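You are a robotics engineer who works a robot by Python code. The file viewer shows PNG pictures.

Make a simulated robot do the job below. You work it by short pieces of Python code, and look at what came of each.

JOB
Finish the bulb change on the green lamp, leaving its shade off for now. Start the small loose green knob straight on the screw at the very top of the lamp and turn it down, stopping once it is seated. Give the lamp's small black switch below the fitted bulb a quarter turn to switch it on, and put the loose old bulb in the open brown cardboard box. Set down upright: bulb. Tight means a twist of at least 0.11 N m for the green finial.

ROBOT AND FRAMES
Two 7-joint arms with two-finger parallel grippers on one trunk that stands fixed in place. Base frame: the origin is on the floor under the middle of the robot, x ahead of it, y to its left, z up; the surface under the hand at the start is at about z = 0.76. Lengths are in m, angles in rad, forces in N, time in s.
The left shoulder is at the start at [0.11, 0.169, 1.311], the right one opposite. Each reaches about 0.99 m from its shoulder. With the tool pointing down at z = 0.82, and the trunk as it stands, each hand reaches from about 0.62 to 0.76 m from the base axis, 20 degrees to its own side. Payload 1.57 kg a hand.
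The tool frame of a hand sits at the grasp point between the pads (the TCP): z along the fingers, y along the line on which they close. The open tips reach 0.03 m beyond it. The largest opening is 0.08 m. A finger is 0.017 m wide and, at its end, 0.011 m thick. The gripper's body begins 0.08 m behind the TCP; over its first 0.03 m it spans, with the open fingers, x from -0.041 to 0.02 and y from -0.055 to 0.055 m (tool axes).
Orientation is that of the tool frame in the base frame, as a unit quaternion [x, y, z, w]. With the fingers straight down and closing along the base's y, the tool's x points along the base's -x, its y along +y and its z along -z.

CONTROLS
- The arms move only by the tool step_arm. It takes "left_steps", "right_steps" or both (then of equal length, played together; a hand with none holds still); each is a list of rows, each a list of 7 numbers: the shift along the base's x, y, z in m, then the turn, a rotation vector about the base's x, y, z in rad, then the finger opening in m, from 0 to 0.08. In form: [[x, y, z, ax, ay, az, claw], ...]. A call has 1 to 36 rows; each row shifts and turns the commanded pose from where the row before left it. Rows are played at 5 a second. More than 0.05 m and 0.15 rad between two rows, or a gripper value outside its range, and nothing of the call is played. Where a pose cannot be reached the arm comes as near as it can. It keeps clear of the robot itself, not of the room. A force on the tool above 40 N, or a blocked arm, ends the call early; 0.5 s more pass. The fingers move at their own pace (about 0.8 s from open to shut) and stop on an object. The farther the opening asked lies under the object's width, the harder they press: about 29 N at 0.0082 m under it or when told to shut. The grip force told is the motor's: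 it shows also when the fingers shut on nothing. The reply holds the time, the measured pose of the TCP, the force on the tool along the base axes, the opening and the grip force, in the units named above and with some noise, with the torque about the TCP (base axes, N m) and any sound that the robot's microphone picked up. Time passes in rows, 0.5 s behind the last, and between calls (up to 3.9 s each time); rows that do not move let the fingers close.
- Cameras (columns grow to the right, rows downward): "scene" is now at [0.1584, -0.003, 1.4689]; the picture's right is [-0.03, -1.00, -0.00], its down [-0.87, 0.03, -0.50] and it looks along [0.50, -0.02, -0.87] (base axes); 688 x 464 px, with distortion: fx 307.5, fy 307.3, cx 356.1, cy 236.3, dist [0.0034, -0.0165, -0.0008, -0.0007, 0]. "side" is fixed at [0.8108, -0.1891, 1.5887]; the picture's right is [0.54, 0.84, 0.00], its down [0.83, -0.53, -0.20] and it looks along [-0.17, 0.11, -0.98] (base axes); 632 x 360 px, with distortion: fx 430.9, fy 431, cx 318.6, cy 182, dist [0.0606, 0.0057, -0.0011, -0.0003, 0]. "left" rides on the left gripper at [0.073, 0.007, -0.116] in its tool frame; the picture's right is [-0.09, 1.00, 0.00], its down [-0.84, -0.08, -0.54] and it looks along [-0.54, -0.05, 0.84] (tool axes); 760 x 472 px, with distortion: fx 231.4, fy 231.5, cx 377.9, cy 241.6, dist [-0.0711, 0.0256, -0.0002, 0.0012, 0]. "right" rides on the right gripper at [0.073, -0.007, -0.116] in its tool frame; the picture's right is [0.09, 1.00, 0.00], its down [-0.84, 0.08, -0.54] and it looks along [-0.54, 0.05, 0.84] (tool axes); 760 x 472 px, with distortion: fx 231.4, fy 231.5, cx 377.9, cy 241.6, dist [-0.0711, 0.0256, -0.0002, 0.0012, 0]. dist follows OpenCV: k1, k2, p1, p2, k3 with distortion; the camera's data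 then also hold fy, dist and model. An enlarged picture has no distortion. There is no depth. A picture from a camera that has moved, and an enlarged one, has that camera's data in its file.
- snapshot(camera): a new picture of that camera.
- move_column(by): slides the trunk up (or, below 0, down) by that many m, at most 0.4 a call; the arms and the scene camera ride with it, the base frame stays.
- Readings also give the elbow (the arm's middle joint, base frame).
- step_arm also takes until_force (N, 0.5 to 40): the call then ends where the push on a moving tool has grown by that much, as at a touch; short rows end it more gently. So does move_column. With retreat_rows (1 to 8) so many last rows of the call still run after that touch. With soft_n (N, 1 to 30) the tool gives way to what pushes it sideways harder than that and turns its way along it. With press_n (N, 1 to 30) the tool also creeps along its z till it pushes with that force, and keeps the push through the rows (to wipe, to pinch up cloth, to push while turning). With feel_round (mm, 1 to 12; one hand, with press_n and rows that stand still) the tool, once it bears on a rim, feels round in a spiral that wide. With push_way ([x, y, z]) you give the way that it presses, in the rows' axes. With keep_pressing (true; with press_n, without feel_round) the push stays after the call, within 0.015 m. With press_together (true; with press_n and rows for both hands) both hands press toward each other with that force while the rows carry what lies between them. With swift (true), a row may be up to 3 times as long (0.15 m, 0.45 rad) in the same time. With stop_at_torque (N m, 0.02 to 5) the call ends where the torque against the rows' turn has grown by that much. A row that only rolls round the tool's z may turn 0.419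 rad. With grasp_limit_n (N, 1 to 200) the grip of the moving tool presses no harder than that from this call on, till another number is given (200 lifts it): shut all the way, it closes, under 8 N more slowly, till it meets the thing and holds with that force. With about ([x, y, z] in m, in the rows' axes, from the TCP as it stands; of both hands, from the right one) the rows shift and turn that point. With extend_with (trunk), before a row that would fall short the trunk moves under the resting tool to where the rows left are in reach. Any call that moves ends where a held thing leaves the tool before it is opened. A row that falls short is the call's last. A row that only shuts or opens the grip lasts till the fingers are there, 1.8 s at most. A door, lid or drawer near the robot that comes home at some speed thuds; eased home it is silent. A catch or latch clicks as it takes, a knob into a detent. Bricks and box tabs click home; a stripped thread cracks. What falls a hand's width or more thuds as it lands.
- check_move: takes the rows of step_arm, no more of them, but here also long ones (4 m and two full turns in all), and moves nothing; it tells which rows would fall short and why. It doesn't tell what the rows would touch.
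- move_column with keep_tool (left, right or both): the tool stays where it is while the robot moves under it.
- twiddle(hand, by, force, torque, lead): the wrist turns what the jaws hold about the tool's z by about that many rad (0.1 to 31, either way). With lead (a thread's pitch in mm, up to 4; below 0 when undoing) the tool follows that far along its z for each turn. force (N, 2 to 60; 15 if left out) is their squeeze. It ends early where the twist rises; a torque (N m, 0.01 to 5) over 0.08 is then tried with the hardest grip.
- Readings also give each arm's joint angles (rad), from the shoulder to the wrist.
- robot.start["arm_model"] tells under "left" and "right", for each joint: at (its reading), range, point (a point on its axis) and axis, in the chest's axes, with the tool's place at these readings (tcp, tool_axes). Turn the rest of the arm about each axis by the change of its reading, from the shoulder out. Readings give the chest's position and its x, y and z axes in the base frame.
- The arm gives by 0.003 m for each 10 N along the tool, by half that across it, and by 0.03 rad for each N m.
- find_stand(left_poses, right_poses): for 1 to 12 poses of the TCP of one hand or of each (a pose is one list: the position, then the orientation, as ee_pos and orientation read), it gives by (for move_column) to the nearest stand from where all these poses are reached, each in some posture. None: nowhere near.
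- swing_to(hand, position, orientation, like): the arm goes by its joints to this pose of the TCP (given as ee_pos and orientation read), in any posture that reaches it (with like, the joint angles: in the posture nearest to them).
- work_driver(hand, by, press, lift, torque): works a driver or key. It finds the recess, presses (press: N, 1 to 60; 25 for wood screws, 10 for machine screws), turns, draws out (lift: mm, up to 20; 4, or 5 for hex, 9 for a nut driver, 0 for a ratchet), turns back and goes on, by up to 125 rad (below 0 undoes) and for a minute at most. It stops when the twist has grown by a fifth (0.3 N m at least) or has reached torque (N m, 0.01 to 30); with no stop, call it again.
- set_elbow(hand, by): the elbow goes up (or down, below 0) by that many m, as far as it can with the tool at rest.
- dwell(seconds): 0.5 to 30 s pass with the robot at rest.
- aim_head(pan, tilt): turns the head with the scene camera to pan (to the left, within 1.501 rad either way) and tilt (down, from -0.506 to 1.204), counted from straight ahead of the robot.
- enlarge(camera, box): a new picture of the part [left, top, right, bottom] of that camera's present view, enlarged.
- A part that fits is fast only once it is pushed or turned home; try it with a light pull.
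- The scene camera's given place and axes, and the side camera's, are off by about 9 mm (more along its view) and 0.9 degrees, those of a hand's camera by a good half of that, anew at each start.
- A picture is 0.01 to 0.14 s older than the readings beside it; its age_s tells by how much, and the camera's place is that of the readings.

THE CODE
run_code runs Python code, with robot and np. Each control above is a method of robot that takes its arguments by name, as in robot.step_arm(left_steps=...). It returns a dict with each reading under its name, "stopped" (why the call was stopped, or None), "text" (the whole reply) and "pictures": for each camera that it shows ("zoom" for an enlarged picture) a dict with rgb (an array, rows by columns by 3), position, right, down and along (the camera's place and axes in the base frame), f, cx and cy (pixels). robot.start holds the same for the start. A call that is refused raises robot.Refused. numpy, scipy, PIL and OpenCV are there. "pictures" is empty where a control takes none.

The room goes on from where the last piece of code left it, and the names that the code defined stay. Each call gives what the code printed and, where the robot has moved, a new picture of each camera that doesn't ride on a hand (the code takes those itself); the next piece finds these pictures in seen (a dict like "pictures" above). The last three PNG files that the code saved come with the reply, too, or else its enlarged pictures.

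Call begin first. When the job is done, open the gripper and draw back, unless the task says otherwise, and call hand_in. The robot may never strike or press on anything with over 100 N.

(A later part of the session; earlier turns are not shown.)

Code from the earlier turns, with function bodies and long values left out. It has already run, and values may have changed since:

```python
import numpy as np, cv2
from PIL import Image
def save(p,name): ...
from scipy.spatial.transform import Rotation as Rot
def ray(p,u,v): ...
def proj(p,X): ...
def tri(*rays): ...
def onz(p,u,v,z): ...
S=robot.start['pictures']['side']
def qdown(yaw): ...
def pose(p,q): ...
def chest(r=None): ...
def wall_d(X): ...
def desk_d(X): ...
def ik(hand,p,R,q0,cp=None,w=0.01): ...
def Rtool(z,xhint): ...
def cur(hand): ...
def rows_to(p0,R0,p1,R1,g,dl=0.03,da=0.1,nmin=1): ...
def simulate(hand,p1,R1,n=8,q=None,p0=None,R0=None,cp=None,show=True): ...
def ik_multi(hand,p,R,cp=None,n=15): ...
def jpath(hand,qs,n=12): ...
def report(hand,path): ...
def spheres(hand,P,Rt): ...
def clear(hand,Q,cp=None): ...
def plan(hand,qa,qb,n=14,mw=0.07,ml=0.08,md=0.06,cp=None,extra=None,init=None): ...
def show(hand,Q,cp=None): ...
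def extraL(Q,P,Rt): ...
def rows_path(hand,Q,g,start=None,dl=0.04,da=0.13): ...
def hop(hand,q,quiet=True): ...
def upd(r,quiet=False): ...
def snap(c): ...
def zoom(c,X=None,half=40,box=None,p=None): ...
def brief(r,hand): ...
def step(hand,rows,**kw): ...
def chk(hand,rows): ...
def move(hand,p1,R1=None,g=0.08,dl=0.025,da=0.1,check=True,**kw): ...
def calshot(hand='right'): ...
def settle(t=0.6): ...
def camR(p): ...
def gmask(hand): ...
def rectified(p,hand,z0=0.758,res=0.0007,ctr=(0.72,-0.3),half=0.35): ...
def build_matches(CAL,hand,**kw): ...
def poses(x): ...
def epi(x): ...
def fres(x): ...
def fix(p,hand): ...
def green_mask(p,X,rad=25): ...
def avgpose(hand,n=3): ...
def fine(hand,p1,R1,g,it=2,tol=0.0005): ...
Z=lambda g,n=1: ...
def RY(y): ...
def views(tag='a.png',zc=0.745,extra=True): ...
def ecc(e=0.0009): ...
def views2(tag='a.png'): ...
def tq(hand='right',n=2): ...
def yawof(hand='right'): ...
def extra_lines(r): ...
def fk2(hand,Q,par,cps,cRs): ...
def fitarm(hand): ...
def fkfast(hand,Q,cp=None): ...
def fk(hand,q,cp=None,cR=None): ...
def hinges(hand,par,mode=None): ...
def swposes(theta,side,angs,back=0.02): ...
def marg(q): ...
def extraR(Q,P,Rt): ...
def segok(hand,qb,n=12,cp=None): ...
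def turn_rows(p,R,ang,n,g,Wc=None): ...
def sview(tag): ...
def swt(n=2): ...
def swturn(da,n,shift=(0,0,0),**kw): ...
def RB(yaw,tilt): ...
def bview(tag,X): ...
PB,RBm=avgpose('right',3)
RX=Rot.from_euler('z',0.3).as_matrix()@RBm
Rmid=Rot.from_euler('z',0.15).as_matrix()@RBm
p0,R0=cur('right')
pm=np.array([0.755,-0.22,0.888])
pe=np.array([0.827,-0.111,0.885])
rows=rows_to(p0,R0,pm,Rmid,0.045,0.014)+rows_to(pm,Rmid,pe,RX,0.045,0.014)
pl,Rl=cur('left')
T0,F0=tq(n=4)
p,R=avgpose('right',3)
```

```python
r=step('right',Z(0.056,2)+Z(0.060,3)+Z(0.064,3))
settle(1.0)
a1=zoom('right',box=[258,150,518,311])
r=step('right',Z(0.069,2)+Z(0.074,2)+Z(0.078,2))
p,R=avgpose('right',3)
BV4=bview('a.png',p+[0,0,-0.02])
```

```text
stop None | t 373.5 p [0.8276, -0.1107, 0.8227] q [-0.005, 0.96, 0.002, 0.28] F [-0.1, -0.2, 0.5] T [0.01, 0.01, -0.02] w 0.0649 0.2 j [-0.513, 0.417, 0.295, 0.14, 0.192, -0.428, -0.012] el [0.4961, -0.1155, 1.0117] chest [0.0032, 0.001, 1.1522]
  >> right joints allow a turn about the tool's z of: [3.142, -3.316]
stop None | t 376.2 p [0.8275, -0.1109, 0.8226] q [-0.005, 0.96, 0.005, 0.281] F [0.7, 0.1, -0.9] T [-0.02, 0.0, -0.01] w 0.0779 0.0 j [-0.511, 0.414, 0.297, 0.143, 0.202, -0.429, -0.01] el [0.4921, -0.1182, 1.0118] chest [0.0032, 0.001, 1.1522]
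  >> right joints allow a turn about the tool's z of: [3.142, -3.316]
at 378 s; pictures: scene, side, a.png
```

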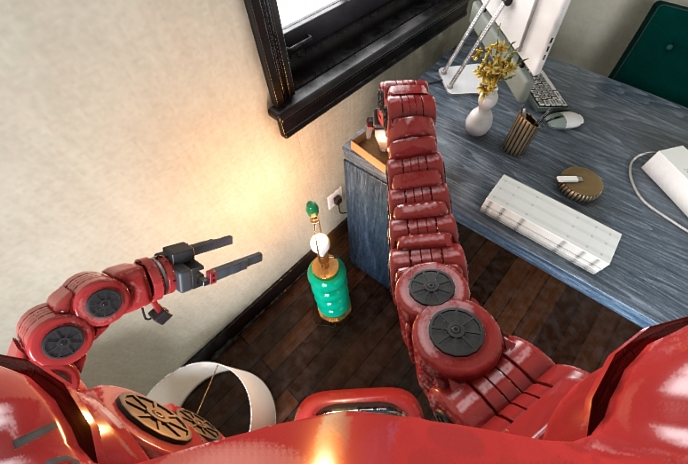

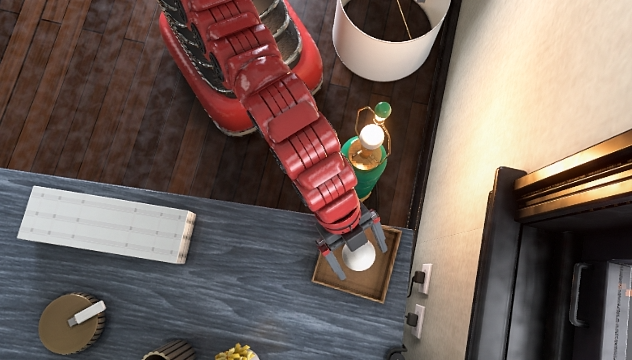

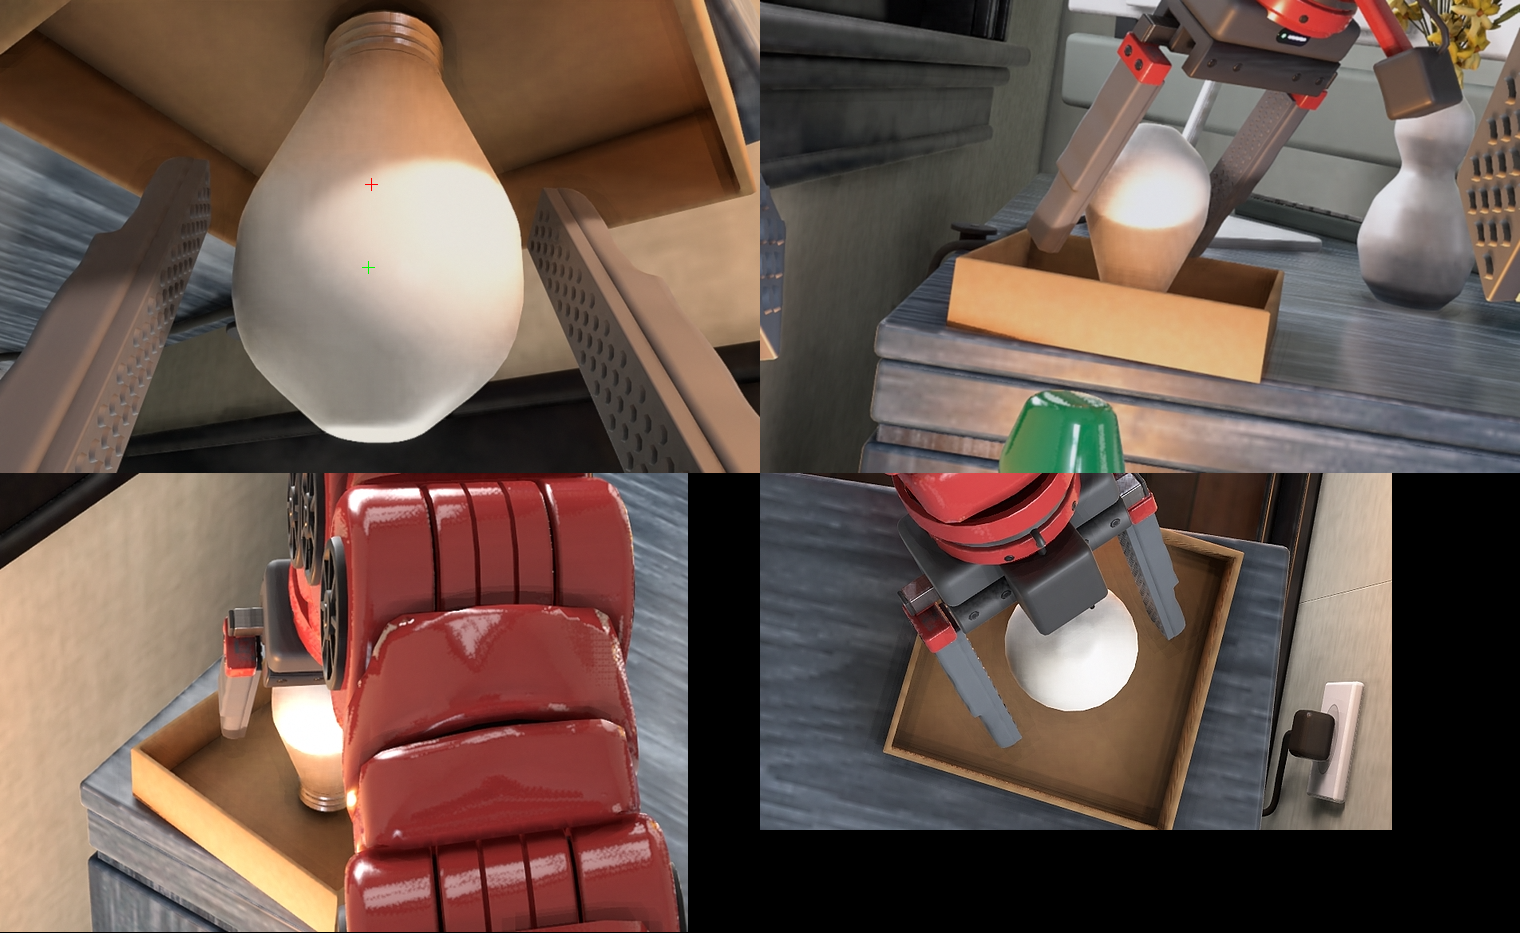

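```python
p0,R0=cur('right');p1=p0-0.10*R0[:,2];p2=np.array([0.70,-0.24,0.95])
Rz=Rot.from_euler('z',-0.15).as_matrix()@R0
rows=rows_to(p0,R0,p1,R0,0.08,0.008)+rows_to(p1,R0,p2,Rz,0.08,0.015)
if chk('right',rows): r=step('right',rows,until_force=3)
r=robot.move_column(by=0.08);upd(r,True);brief(r,'right');settle(3.0)
f1=zoom('scene',box=[280,90,470,335]);f2=zoom('side',box=[290,80,430,310]);f3=zoom('left',[0.75,-0.03,0.78],55)
save(f1,'a.png');save(f2,'b.png');Image.fromarray(f3['rgb'][::-1,::-1]).save('c.png')
S2=snap('side')
Image.fromarray(np.abs(S2['rgb'].astype(int)-S['rgb'].astype(int)).clip(0,255).astype(np.uint8)).save('d.jpg')
```

```text
check: every row is in reach
stop None | t 388.4 p [0.6993, -0.2388, 0.9512] q [0.068, 0.957, -0.019, 0.28] F [0.0, 0.4, 0.4] T [-0.02, 0.0, -0.04] w 0.0779 0.0 j [-0.246, 0.312, 0.525, 0.426, 0.876, -0.682, 0.354] el [0.4208, -0.2671, 1.0407] chest [0.0025, -0.0001, 1.1554]
  >> right joints allow a turn about the tool's z of: [2.618, -3.316]
stop None | t 390.1 p [0.6991, -0.2402, 1.031] q [0.067, 0.958, -0.018, 0.279] F [-0.3, -0.2, 0.6] T [0.02, 0.02, 0.01] w 0.0779 0.1 j [-0.272, 0.314, 0.546, 0.419, 0.895, -0.679, 0.351] el [0.4175, -0.2678, 1.1229] chest [0.0023, 0.0009, 1.2332]
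at 393 s; pictures: scene, side, a.png, b.png, c.png
```

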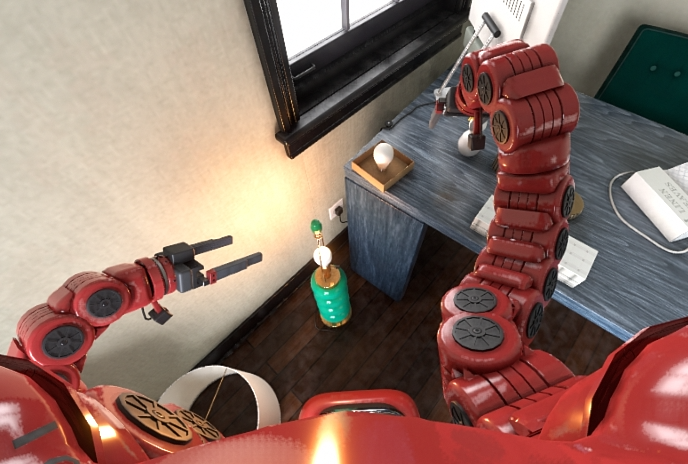

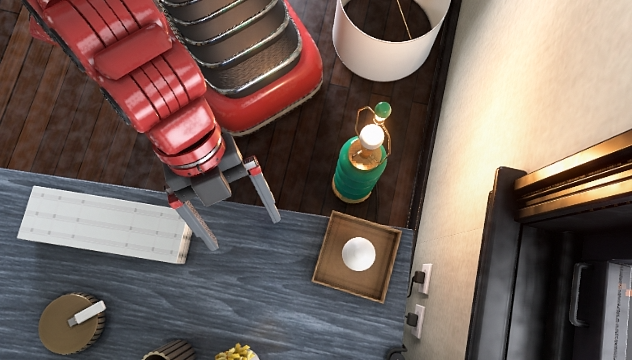

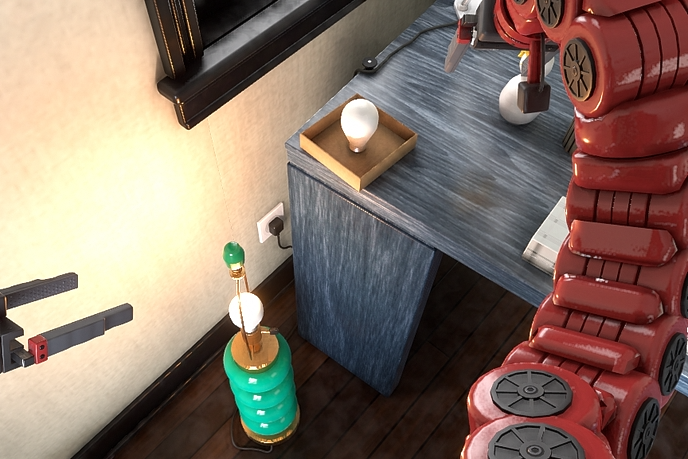

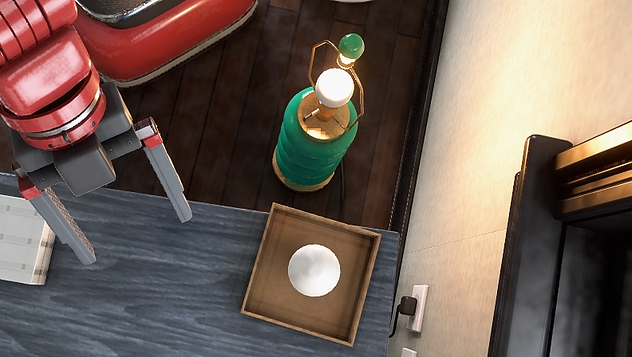

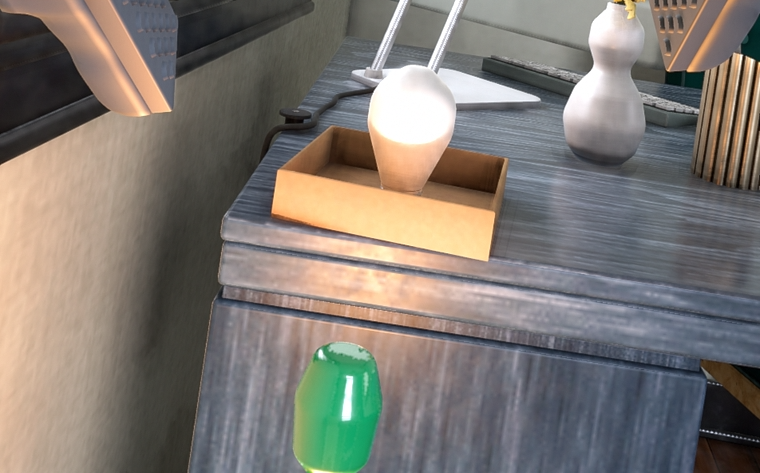

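Request:
hand_in()

```text
Handed in.
```

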